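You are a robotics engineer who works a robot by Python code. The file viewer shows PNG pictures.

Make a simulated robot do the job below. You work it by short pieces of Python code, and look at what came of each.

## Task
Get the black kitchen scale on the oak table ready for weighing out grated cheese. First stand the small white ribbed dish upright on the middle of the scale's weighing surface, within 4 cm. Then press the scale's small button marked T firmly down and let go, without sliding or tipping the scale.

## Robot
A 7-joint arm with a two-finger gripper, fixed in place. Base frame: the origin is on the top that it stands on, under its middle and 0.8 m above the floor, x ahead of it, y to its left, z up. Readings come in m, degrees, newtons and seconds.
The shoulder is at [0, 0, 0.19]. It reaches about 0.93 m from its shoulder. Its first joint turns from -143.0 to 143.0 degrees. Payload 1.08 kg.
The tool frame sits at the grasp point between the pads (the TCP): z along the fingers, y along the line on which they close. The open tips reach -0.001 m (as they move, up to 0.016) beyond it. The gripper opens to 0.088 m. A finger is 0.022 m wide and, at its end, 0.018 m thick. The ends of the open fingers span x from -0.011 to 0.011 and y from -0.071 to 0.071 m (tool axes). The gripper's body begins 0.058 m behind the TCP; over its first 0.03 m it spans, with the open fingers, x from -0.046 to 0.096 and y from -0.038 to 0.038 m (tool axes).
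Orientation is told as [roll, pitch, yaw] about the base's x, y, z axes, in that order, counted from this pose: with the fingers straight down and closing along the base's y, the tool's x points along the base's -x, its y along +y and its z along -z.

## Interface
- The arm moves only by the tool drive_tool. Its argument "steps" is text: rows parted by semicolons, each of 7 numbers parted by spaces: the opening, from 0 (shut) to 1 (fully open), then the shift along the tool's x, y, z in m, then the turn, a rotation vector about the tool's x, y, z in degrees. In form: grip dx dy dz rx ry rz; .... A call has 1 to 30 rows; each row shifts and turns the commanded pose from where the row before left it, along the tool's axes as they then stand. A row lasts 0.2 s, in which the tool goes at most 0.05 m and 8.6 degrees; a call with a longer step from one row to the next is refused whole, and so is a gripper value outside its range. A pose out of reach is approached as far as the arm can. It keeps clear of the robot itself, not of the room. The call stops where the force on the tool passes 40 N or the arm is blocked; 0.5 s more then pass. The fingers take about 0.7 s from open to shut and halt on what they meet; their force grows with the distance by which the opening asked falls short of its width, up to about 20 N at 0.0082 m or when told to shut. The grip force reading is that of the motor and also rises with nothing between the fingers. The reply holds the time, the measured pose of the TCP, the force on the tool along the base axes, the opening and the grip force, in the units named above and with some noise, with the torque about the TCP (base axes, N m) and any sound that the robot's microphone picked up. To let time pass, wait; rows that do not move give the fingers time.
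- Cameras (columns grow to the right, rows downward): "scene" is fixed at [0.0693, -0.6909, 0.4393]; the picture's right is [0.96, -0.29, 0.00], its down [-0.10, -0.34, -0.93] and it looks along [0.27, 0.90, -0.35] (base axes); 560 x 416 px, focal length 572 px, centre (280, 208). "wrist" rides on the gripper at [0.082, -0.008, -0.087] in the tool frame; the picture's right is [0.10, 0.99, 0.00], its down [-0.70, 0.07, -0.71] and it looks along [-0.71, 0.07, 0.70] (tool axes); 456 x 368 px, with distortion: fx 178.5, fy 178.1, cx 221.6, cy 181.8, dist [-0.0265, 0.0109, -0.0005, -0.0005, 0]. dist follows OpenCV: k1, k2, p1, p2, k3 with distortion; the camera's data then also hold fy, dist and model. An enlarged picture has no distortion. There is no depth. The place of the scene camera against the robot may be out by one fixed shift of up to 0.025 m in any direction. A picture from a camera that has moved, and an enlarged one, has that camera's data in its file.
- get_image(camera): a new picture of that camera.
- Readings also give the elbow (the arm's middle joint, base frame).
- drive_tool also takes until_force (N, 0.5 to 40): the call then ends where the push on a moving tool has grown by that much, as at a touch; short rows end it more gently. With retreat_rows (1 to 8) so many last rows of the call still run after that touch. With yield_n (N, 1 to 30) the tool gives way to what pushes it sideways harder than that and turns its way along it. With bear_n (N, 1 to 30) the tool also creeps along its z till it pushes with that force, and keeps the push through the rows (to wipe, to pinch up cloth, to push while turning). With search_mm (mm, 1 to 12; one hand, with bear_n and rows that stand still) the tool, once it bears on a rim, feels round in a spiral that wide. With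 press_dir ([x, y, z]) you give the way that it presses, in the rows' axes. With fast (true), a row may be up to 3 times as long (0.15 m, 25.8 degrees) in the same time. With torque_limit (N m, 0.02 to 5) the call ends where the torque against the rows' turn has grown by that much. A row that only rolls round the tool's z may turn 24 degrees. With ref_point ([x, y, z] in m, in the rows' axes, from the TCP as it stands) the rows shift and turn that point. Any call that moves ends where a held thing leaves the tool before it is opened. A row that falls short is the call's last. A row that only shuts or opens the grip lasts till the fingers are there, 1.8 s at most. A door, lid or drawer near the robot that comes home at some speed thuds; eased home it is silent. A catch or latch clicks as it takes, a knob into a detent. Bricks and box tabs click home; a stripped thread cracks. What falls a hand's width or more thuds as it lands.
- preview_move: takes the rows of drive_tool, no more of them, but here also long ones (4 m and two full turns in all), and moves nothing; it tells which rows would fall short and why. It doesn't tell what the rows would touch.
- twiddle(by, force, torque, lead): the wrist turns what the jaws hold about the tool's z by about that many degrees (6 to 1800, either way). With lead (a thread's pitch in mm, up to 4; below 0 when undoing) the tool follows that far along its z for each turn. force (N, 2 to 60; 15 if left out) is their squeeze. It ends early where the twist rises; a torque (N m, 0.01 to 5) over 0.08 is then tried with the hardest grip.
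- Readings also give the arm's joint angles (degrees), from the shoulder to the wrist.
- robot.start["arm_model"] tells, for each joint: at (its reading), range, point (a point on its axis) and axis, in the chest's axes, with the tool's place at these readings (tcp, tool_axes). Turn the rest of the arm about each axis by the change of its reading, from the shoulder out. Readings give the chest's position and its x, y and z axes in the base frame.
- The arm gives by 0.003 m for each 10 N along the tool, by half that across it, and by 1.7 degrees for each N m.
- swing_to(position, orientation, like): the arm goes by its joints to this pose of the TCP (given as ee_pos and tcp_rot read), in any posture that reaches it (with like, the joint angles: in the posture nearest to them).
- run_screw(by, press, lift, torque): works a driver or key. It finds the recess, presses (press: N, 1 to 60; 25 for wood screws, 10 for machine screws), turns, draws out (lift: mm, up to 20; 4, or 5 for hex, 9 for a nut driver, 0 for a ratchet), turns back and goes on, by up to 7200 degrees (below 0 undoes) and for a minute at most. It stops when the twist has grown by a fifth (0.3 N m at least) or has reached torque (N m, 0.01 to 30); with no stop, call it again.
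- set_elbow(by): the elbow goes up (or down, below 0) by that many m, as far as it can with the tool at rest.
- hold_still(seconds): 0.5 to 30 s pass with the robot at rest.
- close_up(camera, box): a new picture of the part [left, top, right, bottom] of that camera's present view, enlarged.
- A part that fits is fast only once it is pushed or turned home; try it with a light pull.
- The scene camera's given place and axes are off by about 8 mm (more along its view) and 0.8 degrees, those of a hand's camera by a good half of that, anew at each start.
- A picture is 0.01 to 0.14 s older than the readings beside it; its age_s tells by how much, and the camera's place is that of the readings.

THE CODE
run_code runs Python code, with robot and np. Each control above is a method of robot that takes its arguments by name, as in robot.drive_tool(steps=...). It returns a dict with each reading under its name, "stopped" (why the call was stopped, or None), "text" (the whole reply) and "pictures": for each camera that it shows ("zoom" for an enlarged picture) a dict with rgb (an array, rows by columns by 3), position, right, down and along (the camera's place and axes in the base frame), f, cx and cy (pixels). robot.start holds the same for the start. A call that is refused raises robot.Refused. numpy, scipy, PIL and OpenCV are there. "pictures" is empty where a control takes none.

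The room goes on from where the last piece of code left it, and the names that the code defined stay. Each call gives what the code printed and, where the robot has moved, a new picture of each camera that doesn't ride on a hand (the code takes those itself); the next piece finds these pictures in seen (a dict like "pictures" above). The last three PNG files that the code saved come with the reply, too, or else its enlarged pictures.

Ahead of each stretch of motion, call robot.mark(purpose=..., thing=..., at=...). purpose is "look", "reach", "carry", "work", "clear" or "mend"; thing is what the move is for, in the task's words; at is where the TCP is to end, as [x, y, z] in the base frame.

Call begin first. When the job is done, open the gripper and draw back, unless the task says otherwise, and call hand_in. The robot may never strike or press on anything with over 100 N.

Request:
begin()

```text
The code runs in /workdir/runs/start0.
t: 0.0
ee_pos: [0.4011, -0.269, 0.3232]
tcp_rot: [0.1, 0.0, 0.0]
wrist_force: [-0.3, 0.2, -0.1]
torque: [-0.01, 0.0, 0.03]
opening: 0.0882
grasp_force: 0.0
joint angles: [34.1, 13.4, -0.1, 12.6, 0.3, 29.8, -33.9]
elbow: [0.2472, -0.1655, 0.5771]
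chest position: [-0.0006, -0.0004, 0.2757]
chest axes: [[1.0, -0.0002, 0.0], [0.0002, 1.0, 0.0], [0.0, 0.0, 1.0]]
at 0 s; pictures: scene
```

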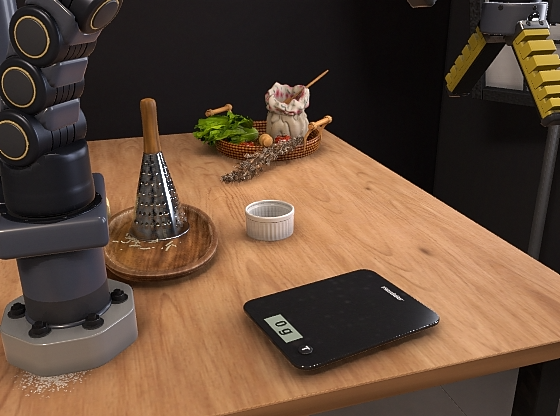

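```python
import numpy as np, cv2
from PIL import Image
print(robot.start.keys())
print(robot.start['arm_model'])
s=robot.start['pictures']['scene']
print({k:v for k,v in s.items() if k!='rgb'})
w=robot.get_image(camera='wrist')
print(w['text'])
w0=w['pictures']['wrist']
print({k:v for k,v in w0.items() if k!='rgb'})
Image.fromarray(w0['rgb']).resize((912,736),Image.LANCZOS).save('w0.png')
z1=robot.close_up(camera='scene',box=[230,255,450,385])['pictures']['zoom']
z2=robot.close_up(camera='scene',box=[225,185,315,252])['pictures']['zoom']
Image.fromarray(z1['rgb']).save('z1.png');Image.fromarray(z2['rgb']).save('z2.png')
print({k:v for k,v in z1.items() if k!='rgb'}, z1['rgb'].shape)
print({k:v for k,v in z2.items() if k!='rgb'}, z2['rgb'].shape)
```

```text
dict_keys(['stopped', 'text', 't', 'ee_pos', 'tcp_rot', 'wrist_force', 'torque', 'opening', 'grasp_force', 'joint angles', 'elbow', 'chest position', 'chest axes', 'pictures', 'arm_model'])
{'at': [34.07, 13.42, -0.14, 12.56, 0.29, 29.83, -33.91], 'range': [[-141.0, 141.0], [-24.0, 37.0], [-36.0, 36.0], [-17.0, 37.0], [-164.0, 164.0], [-39.0, 39.0], [-172.0, 172.0]], 'point': [[0.0, 0.0, -0.085], [0.0318, -0.0215, 0.1046], [0.0919, -0.062, 0.1901], [0.2471, -0.1657, 0.3018], [0.2936, -0.197, 0.3013], [0.4015, -0.2693, 0.2238], [0.4015, -0.2693, 0.1638]], 'axis': [[0.0, 0.0, -1.0], [1.6808, 2.485, 0.0], [1.264, -0.8549, -1.2929], [2.2304, 3.3204, -0.0151], [0.8301, -0.5576, -0.0091], [1.6729, 2.4903, 0.0036], [0.0005, 0.0011, -1.0]], 'slides': [False, False, False, False, False, False, False], 'tcp': [0.4016, -0.2691, 0.0489], 'tool_axes': [[-1.0, -0.0003, -0.0005], [-0.0003, 1.0, 0.0011], [0.0005, 0.0011, -1.0]]}
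{'position': array([ 0.0693, -0.6909,  0.4393]), 'right': array([ 0.9577, -0.2876,  0.    ]), 'down': array([-0.1021, -0.3399, -0.9349]), 'along': array([ 0.2689,  0.8954, -0.3549]), 'f': 571.5, 'cx': 280.0, 'cy': 208.0, 'age_s': 0.066}
taken
{'position': array([ 0.3201, -0.2794,  0.4111]), 'right': array([-1.025e-01,  9.947e-01,  7.000e-04]), 'down': array([0.701 , 0.0717, 0.7096]), 'along': array([ 0.7057,  0.0731, -0.7046]), 'f': 178.5, 'cx': 221.6, 'cy': 181.8, 'fy': 178.1, 'dist': array([-0.0265,  0.0109, -0.0005, -0.0005,  0.    ]), 'model': 'radial', 'age_s': 0.038}
{'position': array([ 0.0693, -0.6909,  0.4393]), 'right': array([ 0.9577, -0.2876,  0.    ]), 'down': array([-0.1021, -0.3399, -0.9349]), 'along': array([ 0.2689,  0.8954, -0.3549]), 'f': 1454.7, 'cx': 127.3, 'cy': -77.1, 'age_s': 0.066} (416, 560, 3)
{'position': array([ 0.0693, -0.6909,  0.4393]), 'right': array([ 0.9577, -0.2876,  0.    ]), 'down': array([-0.1021, -0.3399, -0.9349]), 'along': array([ 0.2689,  0.8954, -0.3549]), 'f': 3548.3, 'cx': 342.1, 'cy': 142.8, 'age_s': 0.066} (416, 560, 3)
at 0 s; pictures: w0.png, z1.png, z2.png
```

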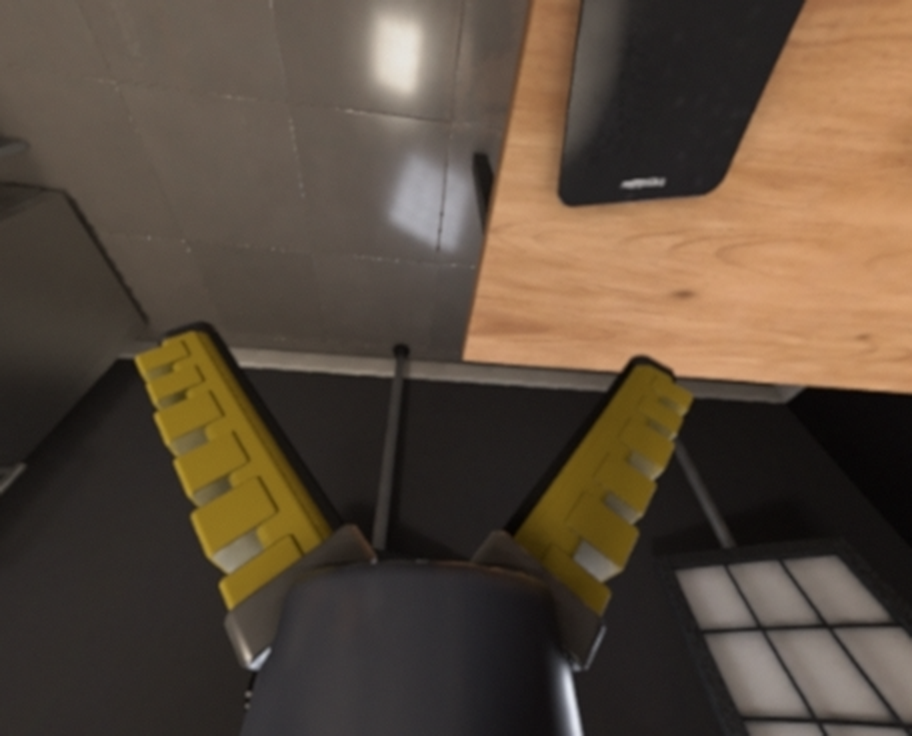

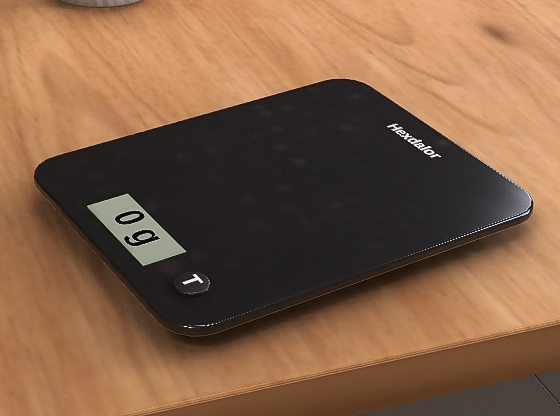

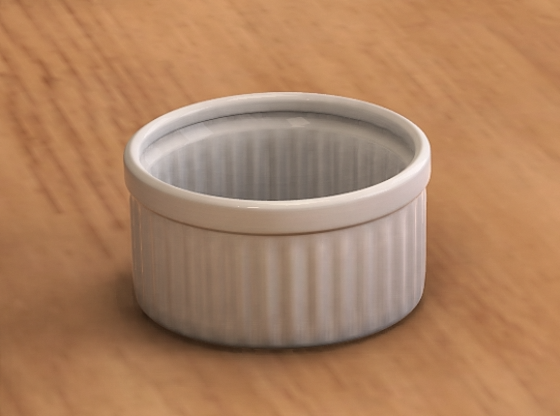

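```python
def ray(c,u,v):
    if 'dist' in c and c.get('dist') is not None and np.any(c['dist']):
        K=np.array([[c['f'],0,c['cx']],[0,c.get('fy',c['f']),c['cy']],[0,0,1.]])
        x,y=cv2.undistortPoints(np.array([[[u,v]]],float),K,np.array(c['dist'],float))[0,0]
    else:
        x=(u-c['cx'])/c['f']; y=(v-c['cy'])/c.get('fy',c['f'])
    d=np.array(c['along'])+x*np.array(c['right'])+y*np.array(c['down'])
    return np.array(c['position']),d/np.linalg.norm(d)
def bp(c,u,v,z):
    o,d=ray(c,u,v); return o+d*(z-o[2])/d[2]
def proj(c,P):
    P=np.atleast_2d(P)-np.array(c['position'])
    X=np.stack([P@c['right'],P@c['down'],P@c['along']],1)
    K=np.array([[c['f'],0,c['cx']],[0,c.get('fy',c['f']),c['cy']],[0,0,1.]])
    D=np.array(c['dist'],float) if c.get('dist') is not None else np.zeros(5)
    return cv2.projectPoints(X,np.zeros(3),np.zeros(3),K,D)[0][:,0]
def tri(rs):
    A=np.zeros((3,3));b=np.zeros(3)
    for o,d in rs:
        M=np.eye(3)-np.outer(d,d);A+=M;b+=M@o
    p=np.linalg.solve(A,b)
    return p,[np.linalg.norm(np.cross(p-o,d)) for o,d in rs]
np.set_printoptions(precision=4,suppress=True)
print('dish bottom front',bp(z2,278,349,0))
for h in (0.03,0.035,0.04,0.045):
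    print(h,[bp(z2,*p,h) for p in [(124,158),(431,155),(278,92),(278,210)]])
for h in (0.015,0.02,0.025):
    print(h,[bp(z1,*p,h) for p in [(25,170),(345,72),(548,206),(185,337),(192,281),(413,141)]])
print(tri([ray(z1,413,141),ray(w0,643/2,183/2)]))
print('table corner', bp(w0,464/2,359/2,0), bp(w0,530/2,0,0), bp(s,560,343,0), bp(s,250,400,0))
print('knot', bp(w0,684/2,294/2,0), bp(z1,495,32,0), tri([ray(z1,495,32),ray(w0,684/2,294/2)]))
zz=robot.close_up(camera='wrist',box=[260,0,420,130])['pictures']['zoom']
Image.fromarray(zz['rgb']).save('z3.png')
z4=robot.close_up(camera='scene',box=[255,305,345,372])['pictures']['zoom']
Image.fromarray(z4['rgb']).save('z4.png')
z5=robot.close_up(camera='scene',box=[420,0,560,140])['pictures']['zoom']
Image.fromarray(z5['rgb']).save('z5.png')
```

```text
dish bottom front [0.333  0.2547 0.    ]
0.03 [array([0.3083, 0.3487, 0.03  ]), array([0.4037, 0.3229, 0.03  ]), array([0.3726, 0.3943, 0.03  ]), array([0.3436, 0.2913, 0.03  ])]
0.035 [array([0.3054, 0.336 , 0.035 ]), array([0.3996, 0.3105, 0.035 ]), array([0.3689, 0.381 , 0.035 ]), array([0.3402, 0.2793, 0.035 ])]
0.04 [array([0.3025, 0.3233, 0.04  ]), array([0.3955, 0.2981, 0.04  ]), array([0.3652, 0.3678, 0.04  ]), array([0.3369, 0.2673, 0.04  ])]
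0.045 [array([0.2996, 0.3106, 0.045 ]), array([0.3914, 0.2858, 0.045 ]), array([0.3615, 0.3545, 0.045 ]), array([0.3335, 0.2553, 0.045 ])]
0.015 [array([0.2214, 0.0177, 0.015 ]), array([0.4475, 0.0787, 0.015 ]), array([ 0.485 , -0.1012,  0.015 ]), array([ 0.2591, -0.153 ,  0.015 ]), array([ 0.277 , -0.1115,  0.015 ]), array([ 0.4478, -0.0156,  0.015 ])]
0.02 [array([0.2197, 0.0093, 0.02  ]), array([0.443 , 0.0696, 0.02  ]), array([ 0.4801, -0.1082,  0.02  ]), array([ 0.2569, -0.1594,  0.02  ]), array([ 0.2745, -0.1183,  0.02  ]), array([ 0.4434, -0.0235,  0.02  ])]
0.025 [array([0.2179, 0.001 , 0.025 ]), array([0.4386, 0.0606, 0.025 ]), array([ 0.4752, -0.1151,  0.025 ]), array([ 0.2546, -0.1657,  0.025 ]), array([ 0.2721, -0.1251,  0.025 ]), array([ 0.4389, -0.0315,  0.025 ])]
(array([ 0.4152, -0.0774,  0.0532]), [np.float64(0.001745489785604362), np.float64(0.0017454897856043542)])
table corner [ 0.7179 -0.2044 -0.    ] [ 0.307  -0.2094  0.    ] [ 0.6141 -0.1765  0.    ] [ 0.1903 -0.168  -0.    ]
knot [0.5624 0.0798 0.    ] [0.5895 0.1331 0.    ] (array([0.5303, 0.0357, 0.0515]), [np.float64(0.0019091266108874775), np.float64(0.0019091266108874623)])
at 0 s; pictures: z3.png, z4.png, z5.png
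```

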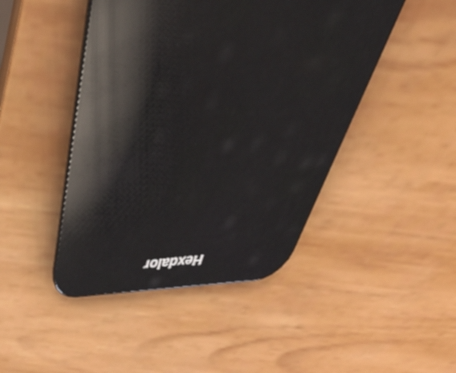

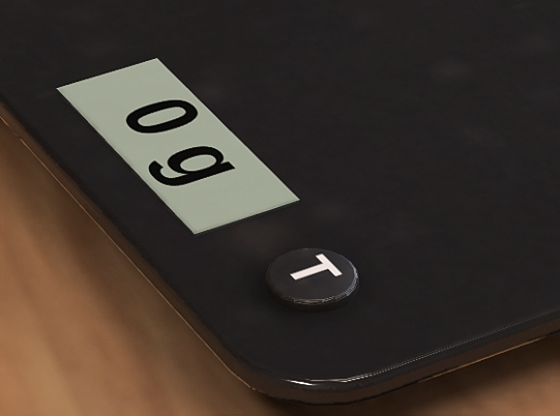

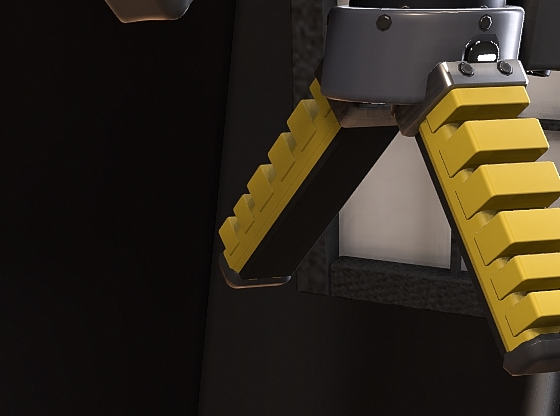

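```python
def topview(c,x0,x1,y0,y1,z=0,res=0.001):
    xs=np.arange(x1,x0,-res); ys=np.arange(y1,y0,-res)
    X,Y=np.meshgrid(xs,ys,indexing='ij')
    P=np.stack([X.ravel(),Y.ravel(),np.full(X.size,z)],1)
    uv=proj(c,P).astype(np.float32).reshape(X.shape+(2,))
    return cv2.remap(c['rgb'],uv[...,0],uv[...,1],cv2.INTER_CUBIC)
zs=robot.close_up(camera='scene',box=[280,160,560,368])['pictures']['zoom']
a=topview(zs,0.25,0.8,-0.25,0.4); b=topview(w0,0.25,0.8,-0.25,0.4)
Image.fromarray(np.hstack([a,b])).save('tv.png')
zb=robot.close_up(camera='scene',box=[0,260,180,394])['pictures']['zoom']
im=zb['rgb'].copy()
for z in (0,0.04):
    for r in (0.085,):
        t=np.linspace(0,2*np.pi,90)
        for p in proj(zb,np.stack([r*np.cos(t),r*np.sin(t),0*t+z],1)): cv2.circle(im,tuple(int(round(q)) for q in p),1,(0,255,0),-1)
    cv2.circle(im,tuple(int(round(q)) for q in proj(zb,[0,0,z])[0]),2,(255,0,0),-1)
Image.fromarray(im).resize((1120,832)).save('zb.png')
im=z5['rgb'].copy()
T=np.array([0.4011,-0.269,0.3232])
for dy in (-0.071,-0.044,0.044,0.071):
    for dx in (-0.011,0.011):
        p=proj(z5,T+[dx,dy,0.001])[0]; print(dx,dy,p)
        cv2.circle(im,tuple(int(round(q)) for q in p),2,(0,255,0),-1)
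Image.fromarray(im).resize((1120,832)).save('z5b.png')
```

```text
-0.011 -0.071 [521.8611 447.1864]
0.011 -0.071 [591.3602 440.9185]
-0.011 -0.044 [452.3027 422.5841]
0.011 -0.044 [519.1104 416.9463]
-0.011 0.044 [268.4844 357.5687]
0.011 0.044 [327.7008 353.4374]
-0.011 0.071 [222.3018 341.2342]
0.011 0.071 [279.5014 337.445 ]
at 0 s; pictures: tv.png, zb.png, z5b.png
```

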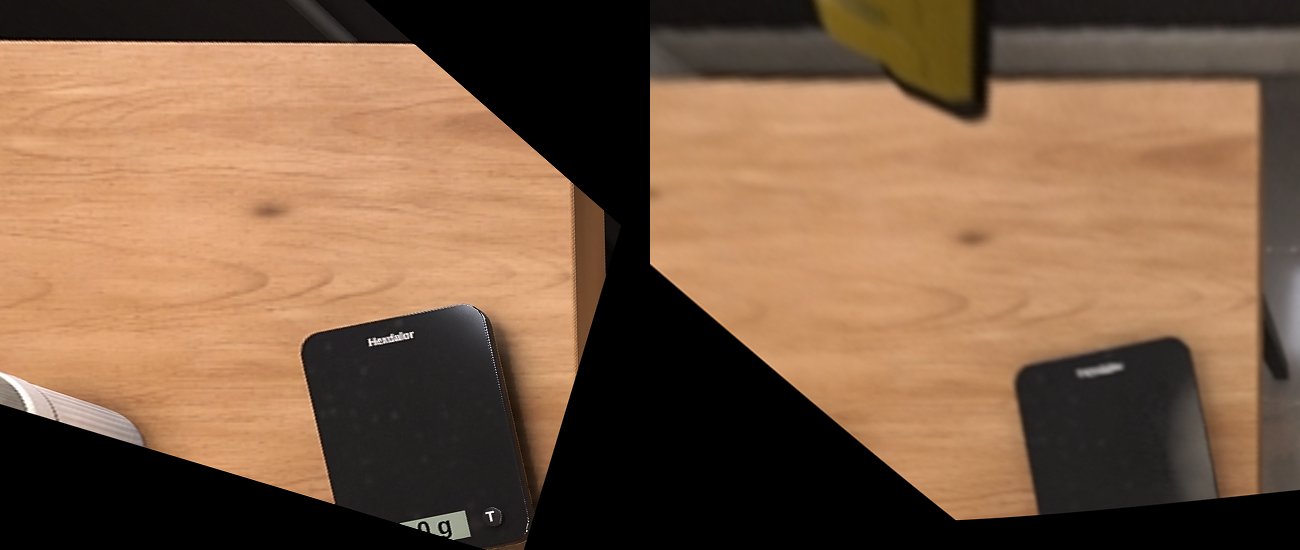

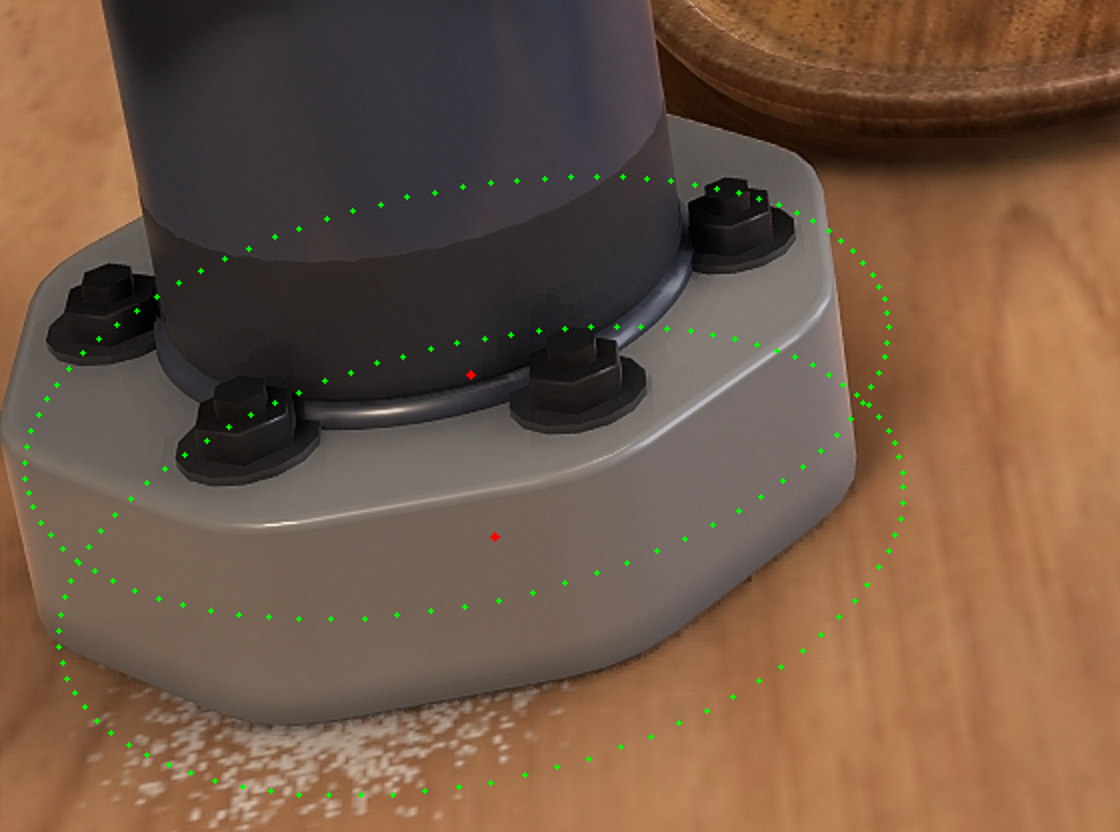

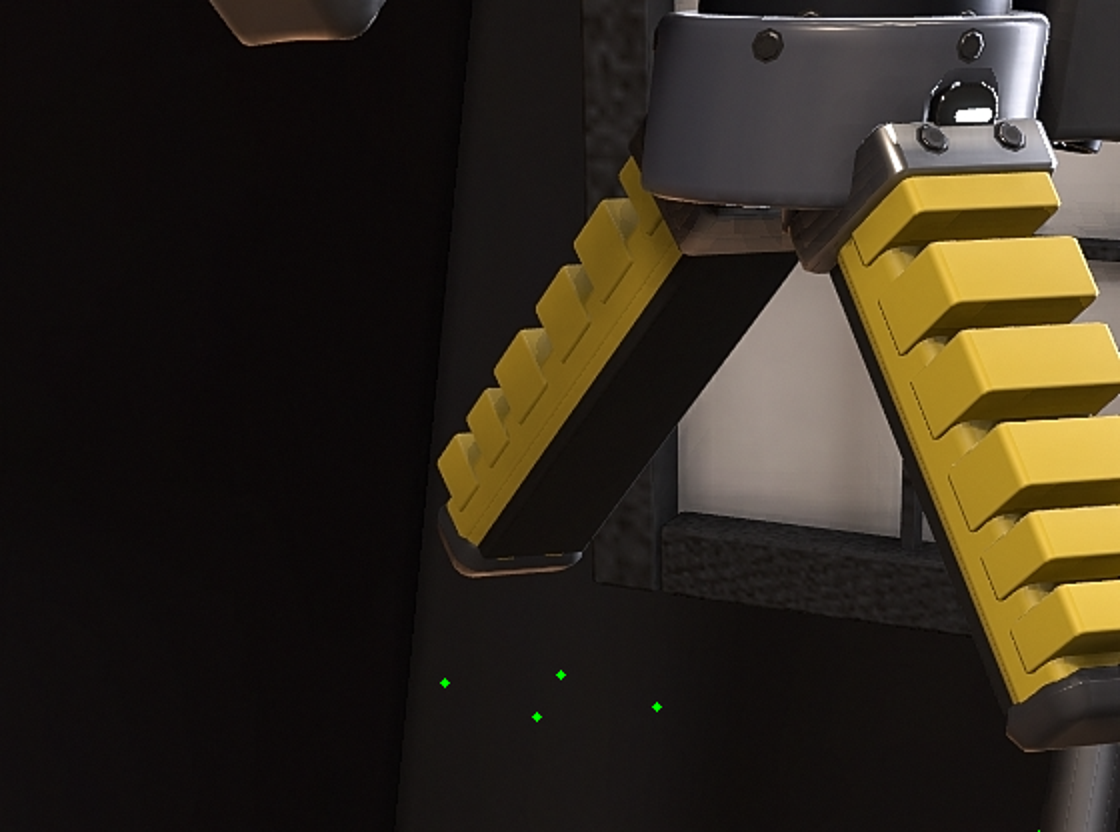

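```python
from scipy.optimize import least_squares
from scipy.spatial.transform import Rotation as Rot
def adj(c,p):
    R=Rot.from_rotvec(p[3:6]).as_matrix()
    d=dict(c); d['position']=np.array(c['position'])+p[:3]
    for k in ('right','down','along'): d[k]=R@np.array(c[k])
    return d
edge_s=[bp(s,560,343,0),bp(s,250,400,0)]
def res(q):
    p=q[:6]; pw=q[6:12]; rb,hb,ph,yt=q[12:16]
    W=adj(w0,pw); r=[]
    r+=list((bp(adj(z1,p),495,32,0)-bp(W,342,147,0))[:2]/0.003)
    r+=list((tri([ray(adj(z1,p),413,141),ray(W,321.5,91.5)])[1][0]/0.001,))
    # edges via top-view pixels
    for (cs,rs),(cw,rw),ax in [((572,300),(610,300),1),((572,220),(610,220),1),((100,41),(100,81),0),((380,43),(400,81),0)]:
        Ps=np.array([0.8-rs*0.001,0.4-cs*0.001,0]) if False else None
    for Ps,Pw,ax in [((0.5,-0.174,0),(0.5,-0.209,0),1),((0.759,0.3,0),(0.719,0.25,0),0),((0.757,0.02,0),(0.719,-0.02,0),0)]:
        us=proj(s,Ps)[0]; uw=proj(w0,Pw)[0]
        r.append((bp(adj(s,p),*us,0)-bp(W,*uw,0))[ax]/0.003)
    # bolts (top centres), hexagon pattern
    for k,uv in enumerate([(107,272),(241,385),(571,338),(727,186)]):
        an=ph+np.radians([-60,0,60,120][k])
        r+=list((proj(adj(zb,p),[rb*np.cos(an),rb*np.sin(an),hb])[0]-np.array(uv)/2)/3)
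    r+=list((proj(adj(z5,p),T+[-0.009,yt,0.001])[0]-[232,287])/6)
    r+=list((proj(adj(z5,p),T+[0.009,yt,0.001])[0]-[285,284])/6)
    r+=list((proj(adj(z5,p),T+[-0.009,-yt,0.001])[0]-[514,375])/6)
    r+=list(p[:3]/0.017)+list(p[3:]/np.radians(0.6))+list(pw[:3]/0.003)+list(pw[3:]/np.radians(0.35))+[(yt-0.058)/0.005]
    return np.array(r)
q0=np.r_[np.zeros(12),0.065,0.06,np.radians(-120),0.058]
f=least_squares(res,q0); print(f.x,np.degrees(f.x[3:6]),np.degrees(f.x[14])); print(f.fun)
ps=f.x[:6]
Z2=adj(z2,ps);Z1=adj(z1,ps);S=adj(s,ps)
print('dish bottom front',bp(Z2,278,349,0))
for h in (0.035,0.04,0.045):
    print(h,[bp(Z2,*p,h) for p in [(124,158),(431,155),(278,92),(278,210)]])
for h in (0.015,0.02):
    print(h,[bp(Z1,*p,h) for p in [(25,170),(345,72),(548,206),(185,337),(192,281),(413,141)]])
print('logo',tri([ray(Z1,413,141),ray(adj(w0,f.x[6:12]),321.5,91.5)]))
print('grater base',bp(S,160,228,0.01),'tray right',bp(S,218,238,0.025))
g=bp(S,160,228,0.01); o,d=ray(S,148,98); print('grater top',o+d*(g[1]-o[1])/d[1])
```

```text
[-0.0006  0.0041 -0.0132 -0.0097  0.005  -0.0103  0.0024  0.002   0.0001
  0.0029 -0.0038 -0.      0.0601  0.0565 -2.1181  0.0639] [-0.5576  0.2853 -0.5877] -121.35783566493643
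[-0.0526 -0.1042  0.6704  1.3163 -0.0322  0.0205  0.0948 -0.2321 -0.0022
 -0.0001  0.2322 -0.0653  0.0717  0.247   0.5076 -0.0781 -0.3879 -0.0907
 -0.3439 -0.4561 -0.0334  0.2428 -0.7746 -0.9294  0.4755 -0.9794  0.7859
  0.6795  0.0266  0.4743 -0.6291 -0.0064  1.1795]
dish bottom front [0.3256 0.2023 0.    ]
0.035 [array([0.299 , 0.2739, 0.035 ]), array([0.3872, 0.2485, 0.035 ]), array([0.3586, 0.3139, 0.035 ]), array([0.3314, 0.2211, 0.035 ])]
0.04 [array([0.296 , 0.2617, 0.04  ]), array([0.3831, 0.2366, 0.04  ]), array([0.3549, 0.3011, 0.04  ]), array([0.3281, 0.2095, 0.04  ])]
0.045 [array([0.2931, 0.2494, 0.045 ]), array([0.3791, 0.2246, 0.045 ]), array([0.3512, 0.2883, 0.045 ]), array([0.3247, 0.1978, 0.045 ])]
0.015 [array([ 0.2184, -0.0178,  0.015 ]), array([0.4327, 0.0352, 0.015 ]), array([ 0.468 , -0.1337,  0.015 ]), array([ 0.2532, -0.1789,  0.015 ]), array([ 0.2705, -0.14  ,  0.015 ]), array([ 0.4329, -0.0528,  0.015 ])]
0.02 [array([ 0.2166, -0.0259,  0.02  ]), array([0.4283, 0.0264, 0.02  ]), array([ 0.4631, -0.1405,  0.02  ]), array([ 0.251 , -0.1851,  0.02  ]), array([ 0.268 , -0.1467,  0.02  ]), array([ 0.4285, -0.0605,  0.02  ])]
logo (array([ 0.4314, -0.0541,  0.0161]), [np.float64(0.0006704168175255531), np.float64(0.0006704168175255078)])
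grater base [0.1441 0.2976 0.01  ] tray right [0.2306 0.1891 0.025 ]
grater top [0.1427 0.2976 0.2481]
at 0 s; pictures: none, as the robot has not moved
```

```python
R0=np.diag([-1.,1,-1])
def Rof(rpy): return Rot.from_euler('xyz',rpy,degrees=True).as_matrix()@R0
cur=dict(robot.start)
def rows_for(pts,grips,rpys=None,start=None):
    st=start or cur
    p=np.array(st['ee_pos'],float); R=Rof(st['tcp_rot']); out=[]
    for i,(q,g) in enumerate(zip(pts,grips)):
        Rn=Rof(rpys[i]) if rpys is not None else R
        d=R.T@(np.array(q)-p); rv=Rot.from_matrix(R.T@Rn).as_rotvec(degrees=True)
        out.append('%.3f %.5f %.5f %.5f %.3f %.3f %.3f'%(g,*d,*rv)); p=np.array(q,float); R=Rn
    return '; '.join(out)
def ease(n):
    t=np.arange(1,n+1)/n
    return 0.5*(t*t*(3-2*t))+0.5*(t-np.sin(2*np.pi*t)/(2*np.pi))*0+0.5*(0.5-0.5*np.cos(np.pi*t))
def bez(P,n):
    P=[np.array(x,float) for x in P]
    ts=np.linspace(0,1,400); 
    def B(t):
        Q=P
        while len(Q)>1: Q=[(1-t)*a+t*b for a,b in zip(Q[:-1],Q[1:])]
        return Q[0]
    C=np.array([B(t) for t in ts]); L=np.r_[0,np.cumsum(np.linalg.norm(np.diff(C,axis=0),axis=1))]
    e=ease(n)*L[-1]
    return np.stack([np.interp(e,L,C[:,k]) for k in range(3)],1)
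way=[(0.338,0.203,0.11),(0.338,0.203,0.03),(0.338,0.203,0.11),(0.353,-0.114,0.11),(0.353,-0.114,0.045),(0.353,-0.114,0.11),(0.27,-0.14,0.08),(0.27,-0.14,0.03),(0.29,-0.16,0.2)]
print(robot.preview_move(steps=rows_for(way,[0.5]*len(way),[(0,0,0)]*len(way)))['text'])
```

```text
every row is in reach
at 0 s; pictures: scene
```

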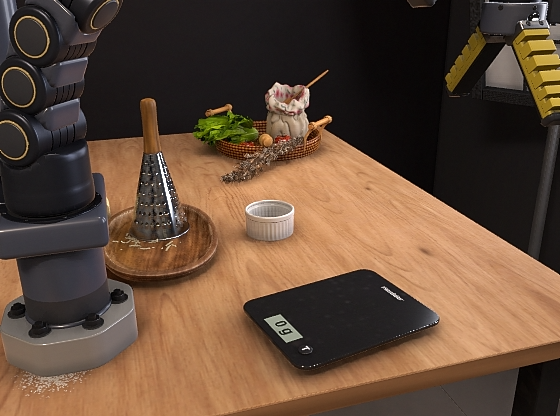

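```python
def go(pts,grips,rpys=None,**kw):
    global cur
    if np.isscalar(grips): grips=[grips]*len(pts)
    if rpys is None: rpys=[(0,0,0)]*len(pts)
    cur=robot.drive_tool(steps=rows_for(pts,grips,rpys),**kw)
    print(cur['text']); return cur
goal=[0.338,0.203,0.095]
robot.mark(purpose='reach',thing='small white ribbed dish',at=[0.338,0.203,0.032])
n=19
pts=bez([cur['ee_pos'],(0.37,0.0,0.26),(0.338,0.203,0.19),goal],n)
print(np.linalg.norm(np.diff(pts,axis=0),axis=1).max())
go(pts,np.interp(np.arange(n),[0,4,14,n],[1,1,0.42,0.42]))
w1=robot.get_image(camera='wrist')['pictures']['wrist']
Image.fromarray(w1['rgb']).resize((912,736),Image.LANCZOS).save('w1.png')
z6=robot.close_up(camera='scene',box=[205,140,345,245])['pictures']['zoom']
Image.fromarray(z6['rgb']).resize((1120,832),Image.LANCZOS).save('z6.png')
```

```text
0.044433405018813286
t: 4.3
ee_pos: [0.3386, 0.2024, 0.094]
tcp_rot: [-0.2, -0.1, -0.1]
wrist_force: [0.9, -0.3, -0.2]
torque: [0.01, 0.02, -0.01]
opening: 0.039
grasp_force: 3.5
joint angles: [-22.5, 14.6, -12.9, 26.4, 35.2, 10.9, 10.4]
elbow: [0.25, 0.1881, 0.4707]
joints allow a turn about the tool's z of: [170.0, -230.0]
chest position: [-0.0006, -0.0004, 0.2757]
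chest axes: [[1.0, 0.0, 0.0], [0.0, 1.0, 0.0], [0.0, 0.0, 1.0]]
at 4 s; pictures: scene, w1.png, z6.png
```

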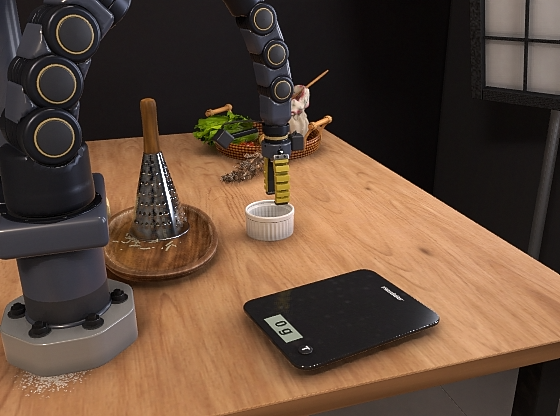

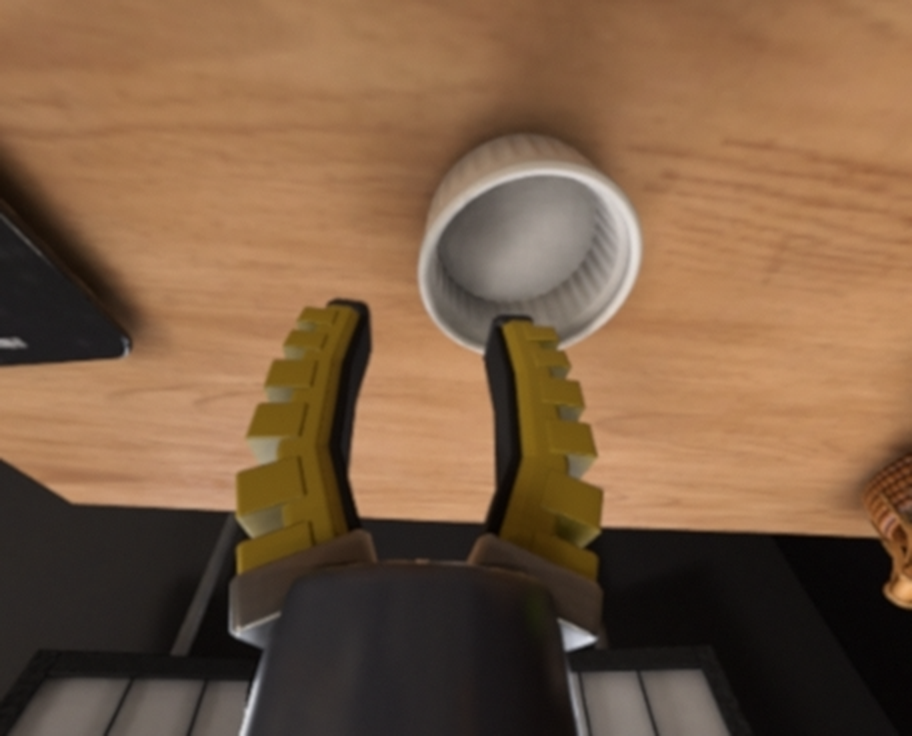

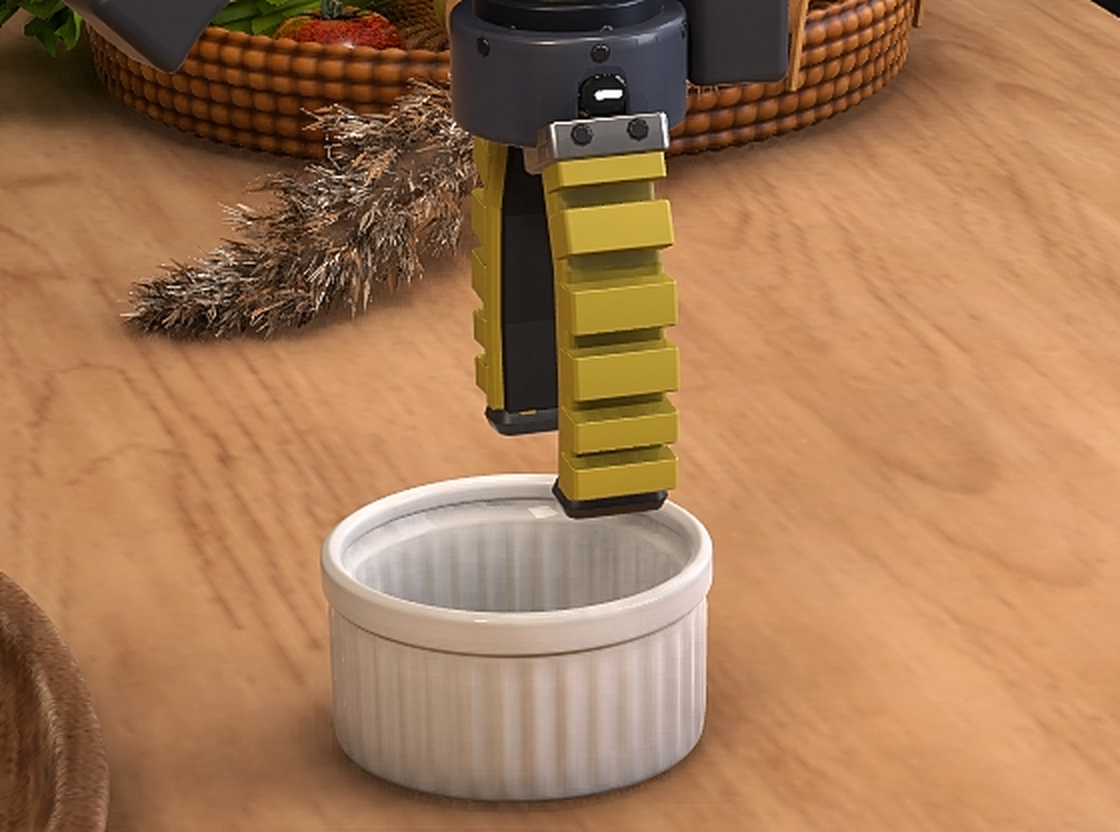

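```python
zw=robot.close_up(camera='wrist',box=[190,55,340,185])['pictures']['zoom']
print(zw['rgb'].shape,{k:v for k,v in zw.items() if k!='rgb'})
Image.fromarray(zw['rgb']).resize((zw['rgb'].shape[1]*2,zw['rgb'].shape[0]*2),Image.LANCZOS).save('zw.png')
rimw=np.array([(419,275),(426,243),(445,207),(480,176),(540,161),(590,170),(625,198),(640,240),(632,283),(605,322),(570,345),(470,348),(436,322)])/2
rims=np.array([(124,158),(140,128),(200,101),(278,92),(360,101),(412,123),(431,155)])
for h in (0.038,0.040,0.042,0.044,0.046):
    for nm,c,pp in (('w',w1,rimw),('s',Z2,rims)):
        P=np.array([bp(c,*p,h)[:2] for p in pp])
        f2=least_squares(lambda q:np.linalg.norm(P-q[:2],axis=1)-q[2],[0.34,0.245,0.045])
        print(h,nm,f2.x,np.abs(f2.fun).max())
```

```text
(373, 456, 3) {'position': array([0.2556, 0.1953, 0.1833]), 'right': array([-0.1027,  0.9947, -0.0023]), 'down': array([0.701 , 0.0741, 0.7092]), 'along': array([ 0.7057,  0.0712, -0.705 ]), 'f': 502.6, 'cx': 103.3, 'cy': 363.1, 'age_s': 0.042}
0.038 w [0.3414 0.2432 0.0504] 0.0012854188645781417
0.038 s [0.3432 0.2616 0.0458] 0.0009645267317606385
0.04 w [0.3403 0.2425 0.0497] 0.0012677249686872602
0.04 s [0.3418 0.2567 0.0456] 0.0009595564428895587
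0.042 w [0.3391 0.2419 0.0491] 0.0012500316736708122
0.042 s [0.3404 0.2518 0.0453] 0.000954586498808932
0.044 w [0.3379 0.2412 0.0484] 0.0012323383760070167
0.044 s [0.339  0.2469 0.0451] 0.0009496166421586599
0.046 w [0.3367 0.2406 0.0477] 0.001214645075069229
0.046 s [0.3376 0.242  0.0448] 0.000944646307724846
at 4 s; pictures: zw.png
```

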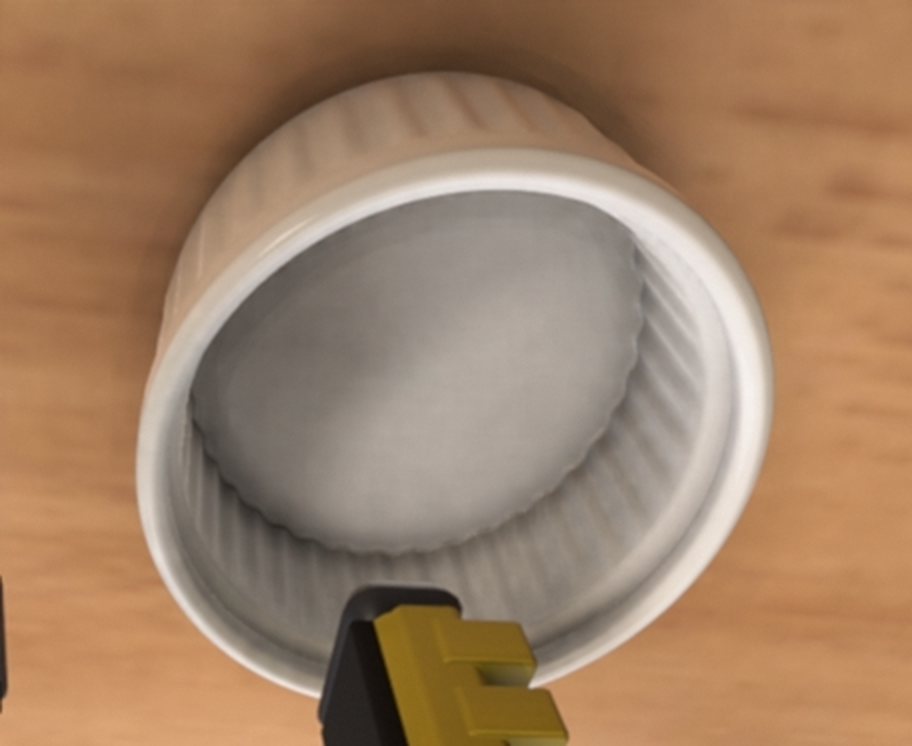

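```python
def adjw(c,p):
    # error fixed in the camera's own axes
    B=np.stack([c['right'],c['down'],c['along']],1)
    return adj(c,np.r_[B@p[:3],B@p[3:6]])
def hp(im):
    g=cv2.cvtColor(im,cv2.COLOR_RGB2GRAY).astype(np.float32)
    return cv2.GaussianBlur(g,(0,0),1.5)-cv2.GaussianBlur(g,(0,0),8)
zs2=robot.close_up(camera='scene',box=[190,150,450,343])['pictures']['zoom']
def match(ca,cb,x,y,hw=0.04,sr=0.015):
    A=hp(topview(ca,x-hw-sr,x+hw+sr,y-hw-sr,y+hw+sr)); B=hp(topview(cb,x-hw-sr,x+hw+sr,y-hw-sr,y+hw+sr))
    k=int(round(sr/0.001)); Tm=B[k:-k,k:-k]
    m=cv2.matchTemplate(A,Tm,cv2.TM_CCOEFF_NORMED); _,v,_,l=cv2.minMaxLoc(m)
    return v,np.array([x-(l[1]-k)*0.001,y-(l[0]-k)*0.001,0]),np.array([x,y,0])
ZS2=adj(zs2,ps)
for x,y in [(0.31,0.10),(0.36,0.12),(0.31,0.40),(0.3,0.36),(0.56,0.08),(0.5,0.1)]:
    print(match(ZS2,w1,x,y))
a=topview(ZS2,0.2,0.65,-0.05,0.5); b=topview(w1,0.2,0.65,-0.05,0.5)
Image.fromarray(np.hstack([a,b])).save('tv.png')
rimz=np.array([(137,465),(146,385),(300,207),(400,162),(500,147),(600,162),(690,215),(750,300),(774,400),(755,500),(700,585),(620,648),(550,683),(310,693),(230,655),(165,570)])/2
footz=np.array([(200,225),(250,157),(340,95),(440,71),(520,82)])/2
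for h in (0.044,0.046,0.048,0.05,0.052):
    P=np.array([bp(zw,*p,h)[:2] for p in rimz])
    f2=least_squares(lambda q:np.linalg.norm(P-q[:2],axis=1)-q[2],[0.34,0.245,0.045])
    print(h,f2.x,np.abs(f2.fun).max(), [round(np.linalg.norm(bp(zw,*p,0.004)[:2]-f2.x[:2]),4) for p in footz])
```

```text
(0.3794623613357544, array([0.313, 0.11 , 0.   ]), array([0.31, 0.1 , 0.  ]))
(0.2057785987854004, array([0.36 , 0.131, 0.   ]), array([0.36, 0.12, 0.  ]))
(0.10093836486339569, array([0.297, 0.415, 0.   ]), array([0.31, 0.4 , 0.  ]))
(0.10868406295776367, array([0.305, 0.369, 0.   ]), array([0.3 , 0.36, 0.  ]))
(0.23383523523807526, array([0.557, 0.092, 0.   ]), array([0.56, 0.08, 0.  ]))
(0.08192991465330124, array([0.485, 0.089, 0.   ]), array([0.5, 0.1, 0. ]))
0.044 [0.3382 0.2419 0.0489] 0.001466782932711408 [np.float64(0.0474), np.float64(0.0482), np.float64(0.0487), np.float64(0.0487), np.float64(0.0482)]
0.046 [0.337  0.2412 0.0482] 0.0014457235887424189 [np.float64(0.0463), np.float64(0.0469), np.float64(0.0473), np.float64(0.0474), np.float64(0.0471)]
0.048 [0.3359 0.2405 0.0475] 0.0014246642394528594 [np.float64(0.0451), np.float64(0.0456), np.float64(0.046), np.float64(0.0461), np.float64(0.046)]
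0.05 [0.3347 0.2399 0.0468] 0.0014036048835156176 [np.float64(0.044), np.float64(0.0443), np.float64(0.0446), np.float64(0.0449), np.float64(0.0449)]
0.052 [0.3335 0.2392 0.0461] 0.0013825455196945016 [np.float64(0.0429), np.float64(0.0431), np.float64(0.0433), np.float64(0.0436), np.float64(0.0439)]
at 4 s; pictures: tv.png
```

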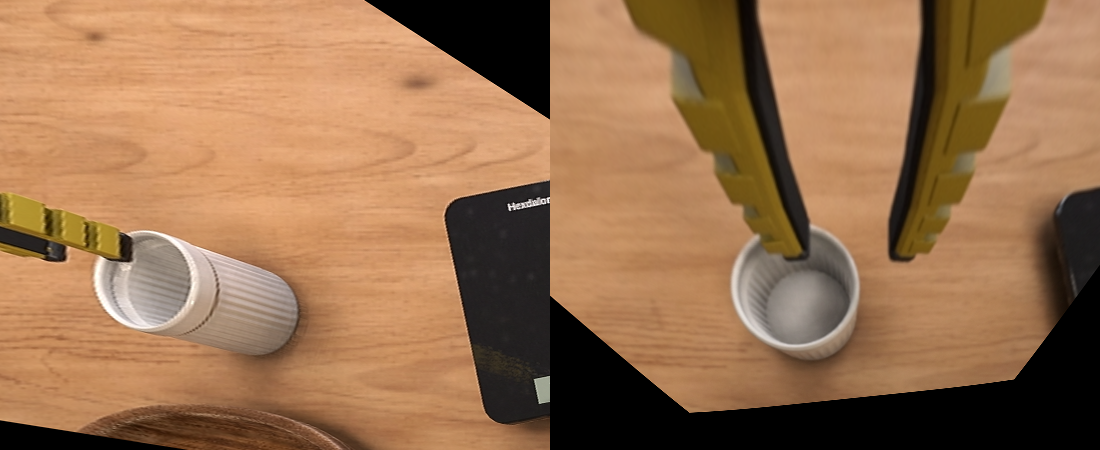

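```python
zf=robot.close_up(camera='wrist',box=[140,120,300,250])['pictures']['zoom']
im=cv2.resize(zf['rgb'],None,fx=2,fy=2,interpolation=cv2.INTER_CUBIC)
T1=np.array(cur['ee_pos']);R1=Rof(cur['tcp_rot'])
for dy in (-0.0195,0.0195):
    for dx in (-0.011,0.011):
        for dz in (0,0.013):
            p=proj(zf,T1+R1@[dx,dy,dz])[0]*2
            cv2.circle(im,tuple(int(round(q)) for q in p),3,(0,255,0) if dz else (255,0,0),-1)
Image.fromarray(im).save('zf.png')
im=cv2.resize(z6['rgb'],None,fx=2,fy=2,interpolation=cv2.INTER_CUBIC)
Z6=adj(z6,ps)
for dy in (-0.0195,0.0195,-0.033,0.033):
    for dx in (-0.011,0.011):
        p=proj(Z6,T1+R1@[dx,dy,0.013])[0]*2
        cv2.circle(im,tuple(int(round(q)) for q in p),3,(0,255,0),-1)
t=np.linspace(0,2*np.pi,60)
for z,r in ((0.046,0.045),(0.002,0.043)):
    for p in proj(Z6,np.stack([0.335+r*np.cos(t),0.24+r*np.sin(t),0*t+z],1))*2: cv2.circle(im,tuple(int(round(q)) for q in p),2,(255,0,0),-1)
Image.fromarray(im).save('z6.png')
```

```text
at 4 s; pictures: zf.png, z6.png
```

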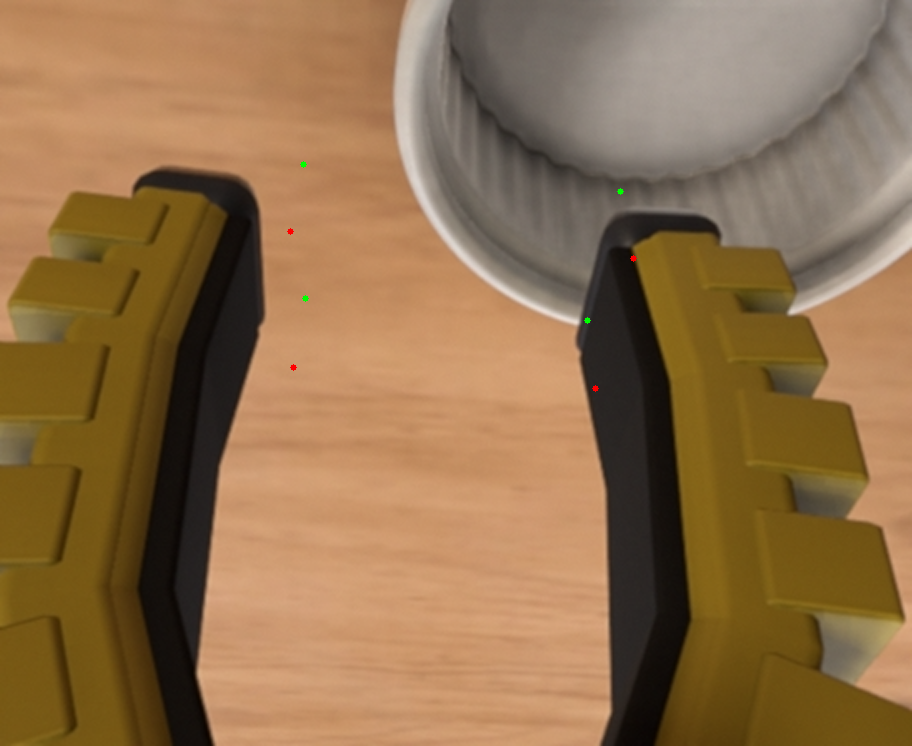

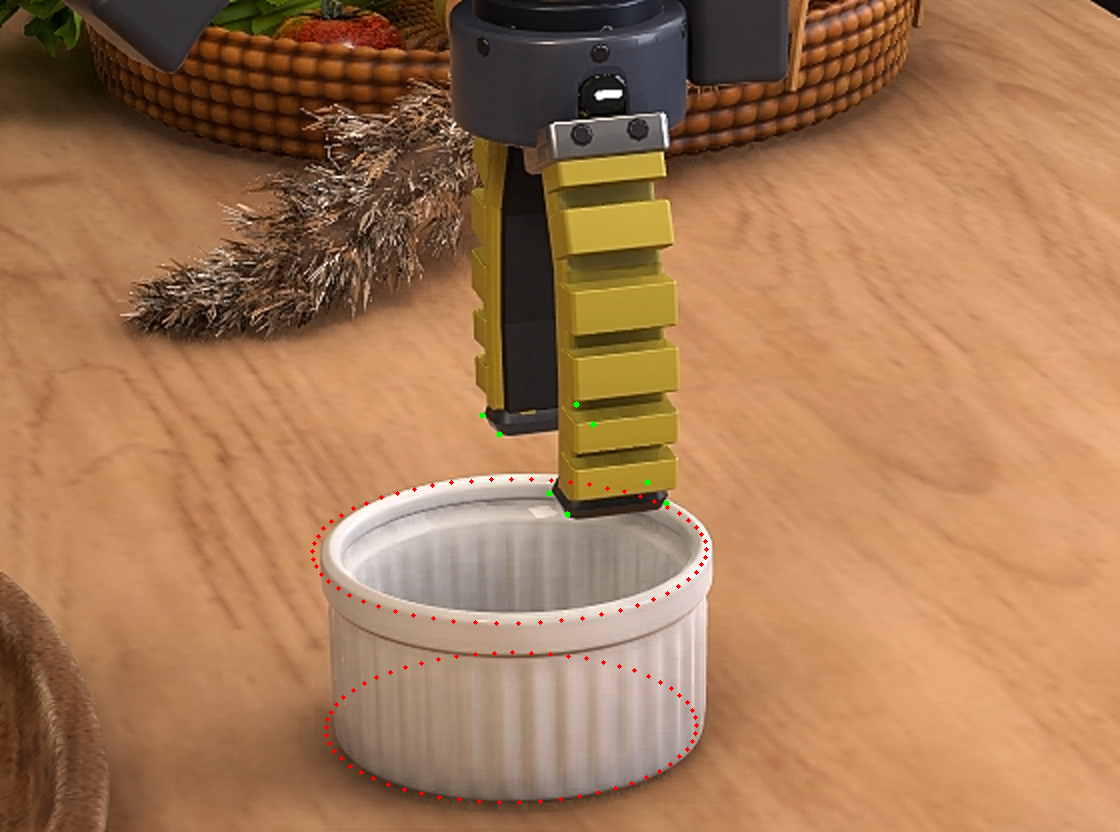

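```python
G=np.array([0.337,0.2022,0.034])
robot.mark(purpose='reach',thing='small white ribbed dish',at=G.tolist())
pts=list(bez([cur['ee_pos'],G],5))+[G,G]
go(pts,[0.42]*5+[0.2,0.0])
w2=robot.get_image(camera='wrist')['pictures']['wrist']
Image.fromarray(w2['rgb']).resize((912,736),Image.LANCZOS).save('w2.png')
z6=robot.close_up(camera='scene',box=[205,150,345,255])['pictures']['zoom']
Image.fromarray(z6['rgb']).resize((1120,832),Image.LANCZOS).save('z6.png')
```

```text
t: 6.7
ee_pos: [0.3368, 0.2022, 0.038]
tcp_rot: [0.2, 0.0, 0.0]
wrist_force: [-1.1, -0.9, 3.2]
mean force: [-0.31, -0.49, 2.33]
torque: [0.03, 0.0, 0.04]
opening: 0.0
grasp_force: 16.7
joint angles: [-23.6, 17.9, -10.9, 26.3, 35.1, 7.6, 8.5]
elbow: [0.2722, 0.1923, 0.4235]
joints allow a turn about the tool's z of: [170.0, -230.0]
chest position: [-0.0006, -0.0004, 0.2757]
chest axes: [[1.0, 0.0, 0.0], [0.0, 1.0, 0.0], [0.0, 0.0, 1.0]]
at 7 s; pictures: scene, w2.png, z6.png
```

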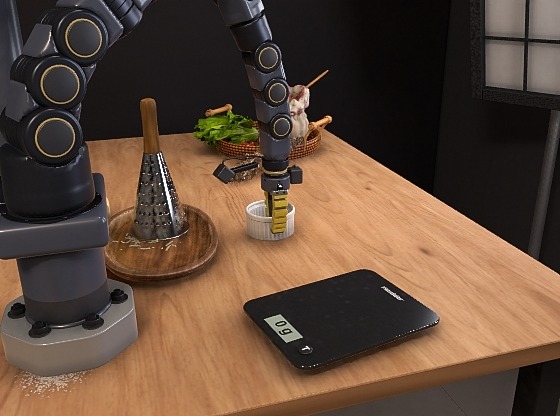

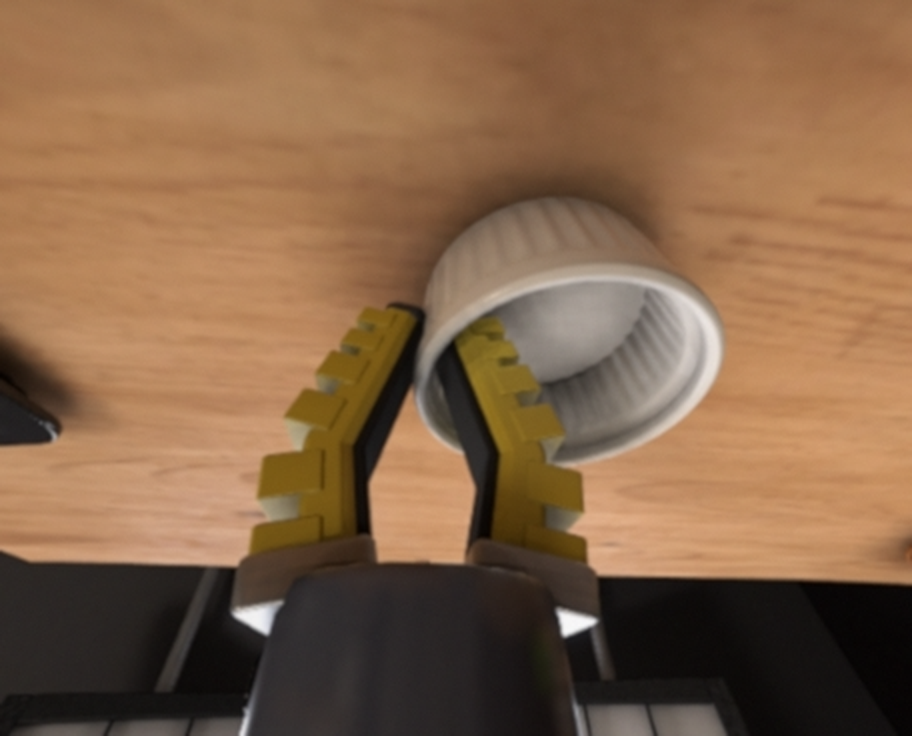

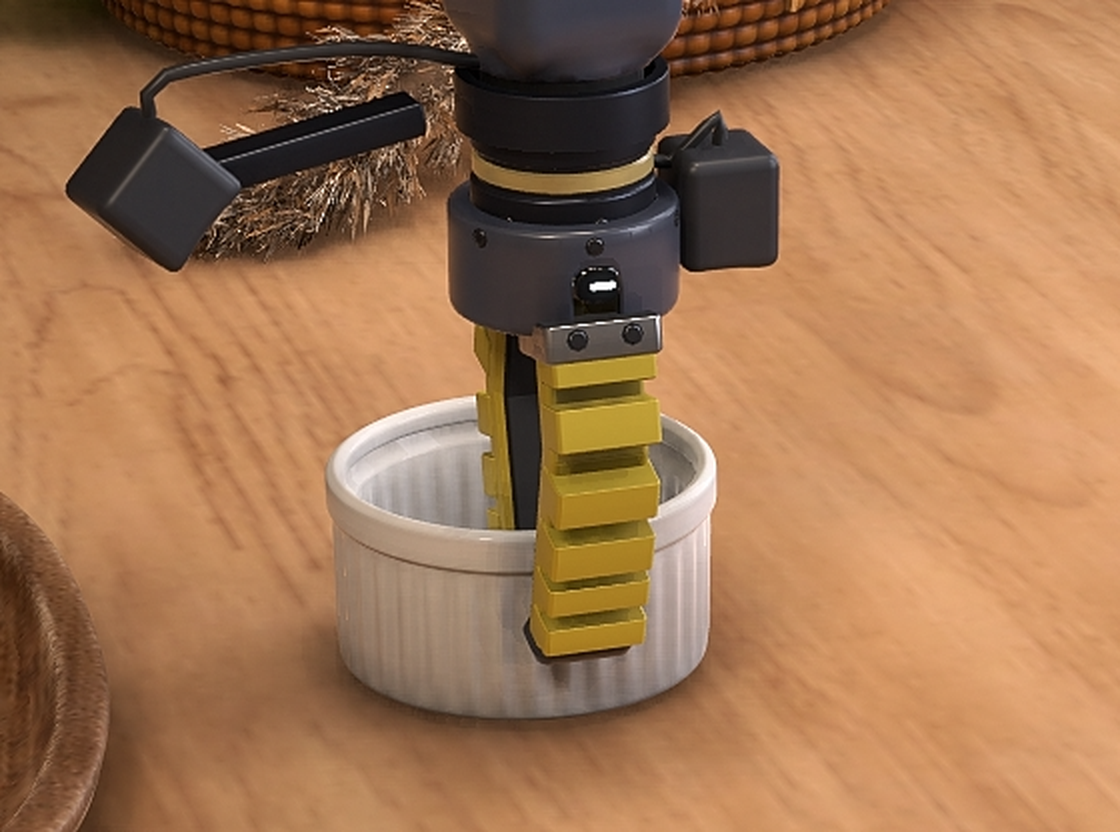

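```python
robot.mark(purpose='carry',thing='small white ribbed dish',at=[0.352,-0.114,0.054])
p0=np.array(cur['ee_pos'])
pts=bez([p0,p0+[0,0,0.04],p0+[0.001,-0.02,0.06]],6)
go(pts,0.0)
w3=robot.get_image(camera='wrist')['pictures']['wrist']
Image.fromarray(w3['rgb']).resize((912,736),Image.LANCZOS).save('w3.png')
z6=robot.close_up(camera='scene',box=[205,135,345,240])['pictures']['zoom']
Image.fromarray(z6['rgb']).resize((1120,832),Image.LANCZOS).save('z6.png')
```

```text
t: 8.2
ee_pos: [0.3371, 0.1808, 0.0965]
tcp_rot: [0.1, 0.1, -0.1]
wrist_force: [-0.2, 0.5, -2.3]
torque: [-0.08, 0.01, 0.0]
opening: 0.0
grasp_force: 16.3
joint angles: [-21.9, 14.2, -10.8, 27.4, 33.3, 9.9, 7.3]
elbow: [0.2543, 0.1712, 0.4721]
joints allow a turn about the tool's z of: [180.0, -230.0]
chest position: [-0.0006, -0.0004, 0.2757]
chest axes: [[1.0, 0.0, 0.0], [0.0, 1.0, 0.0], [0.0, 0.0, 1.0]]
at 8 s; pictures: scene, w3.png, z6.png
```

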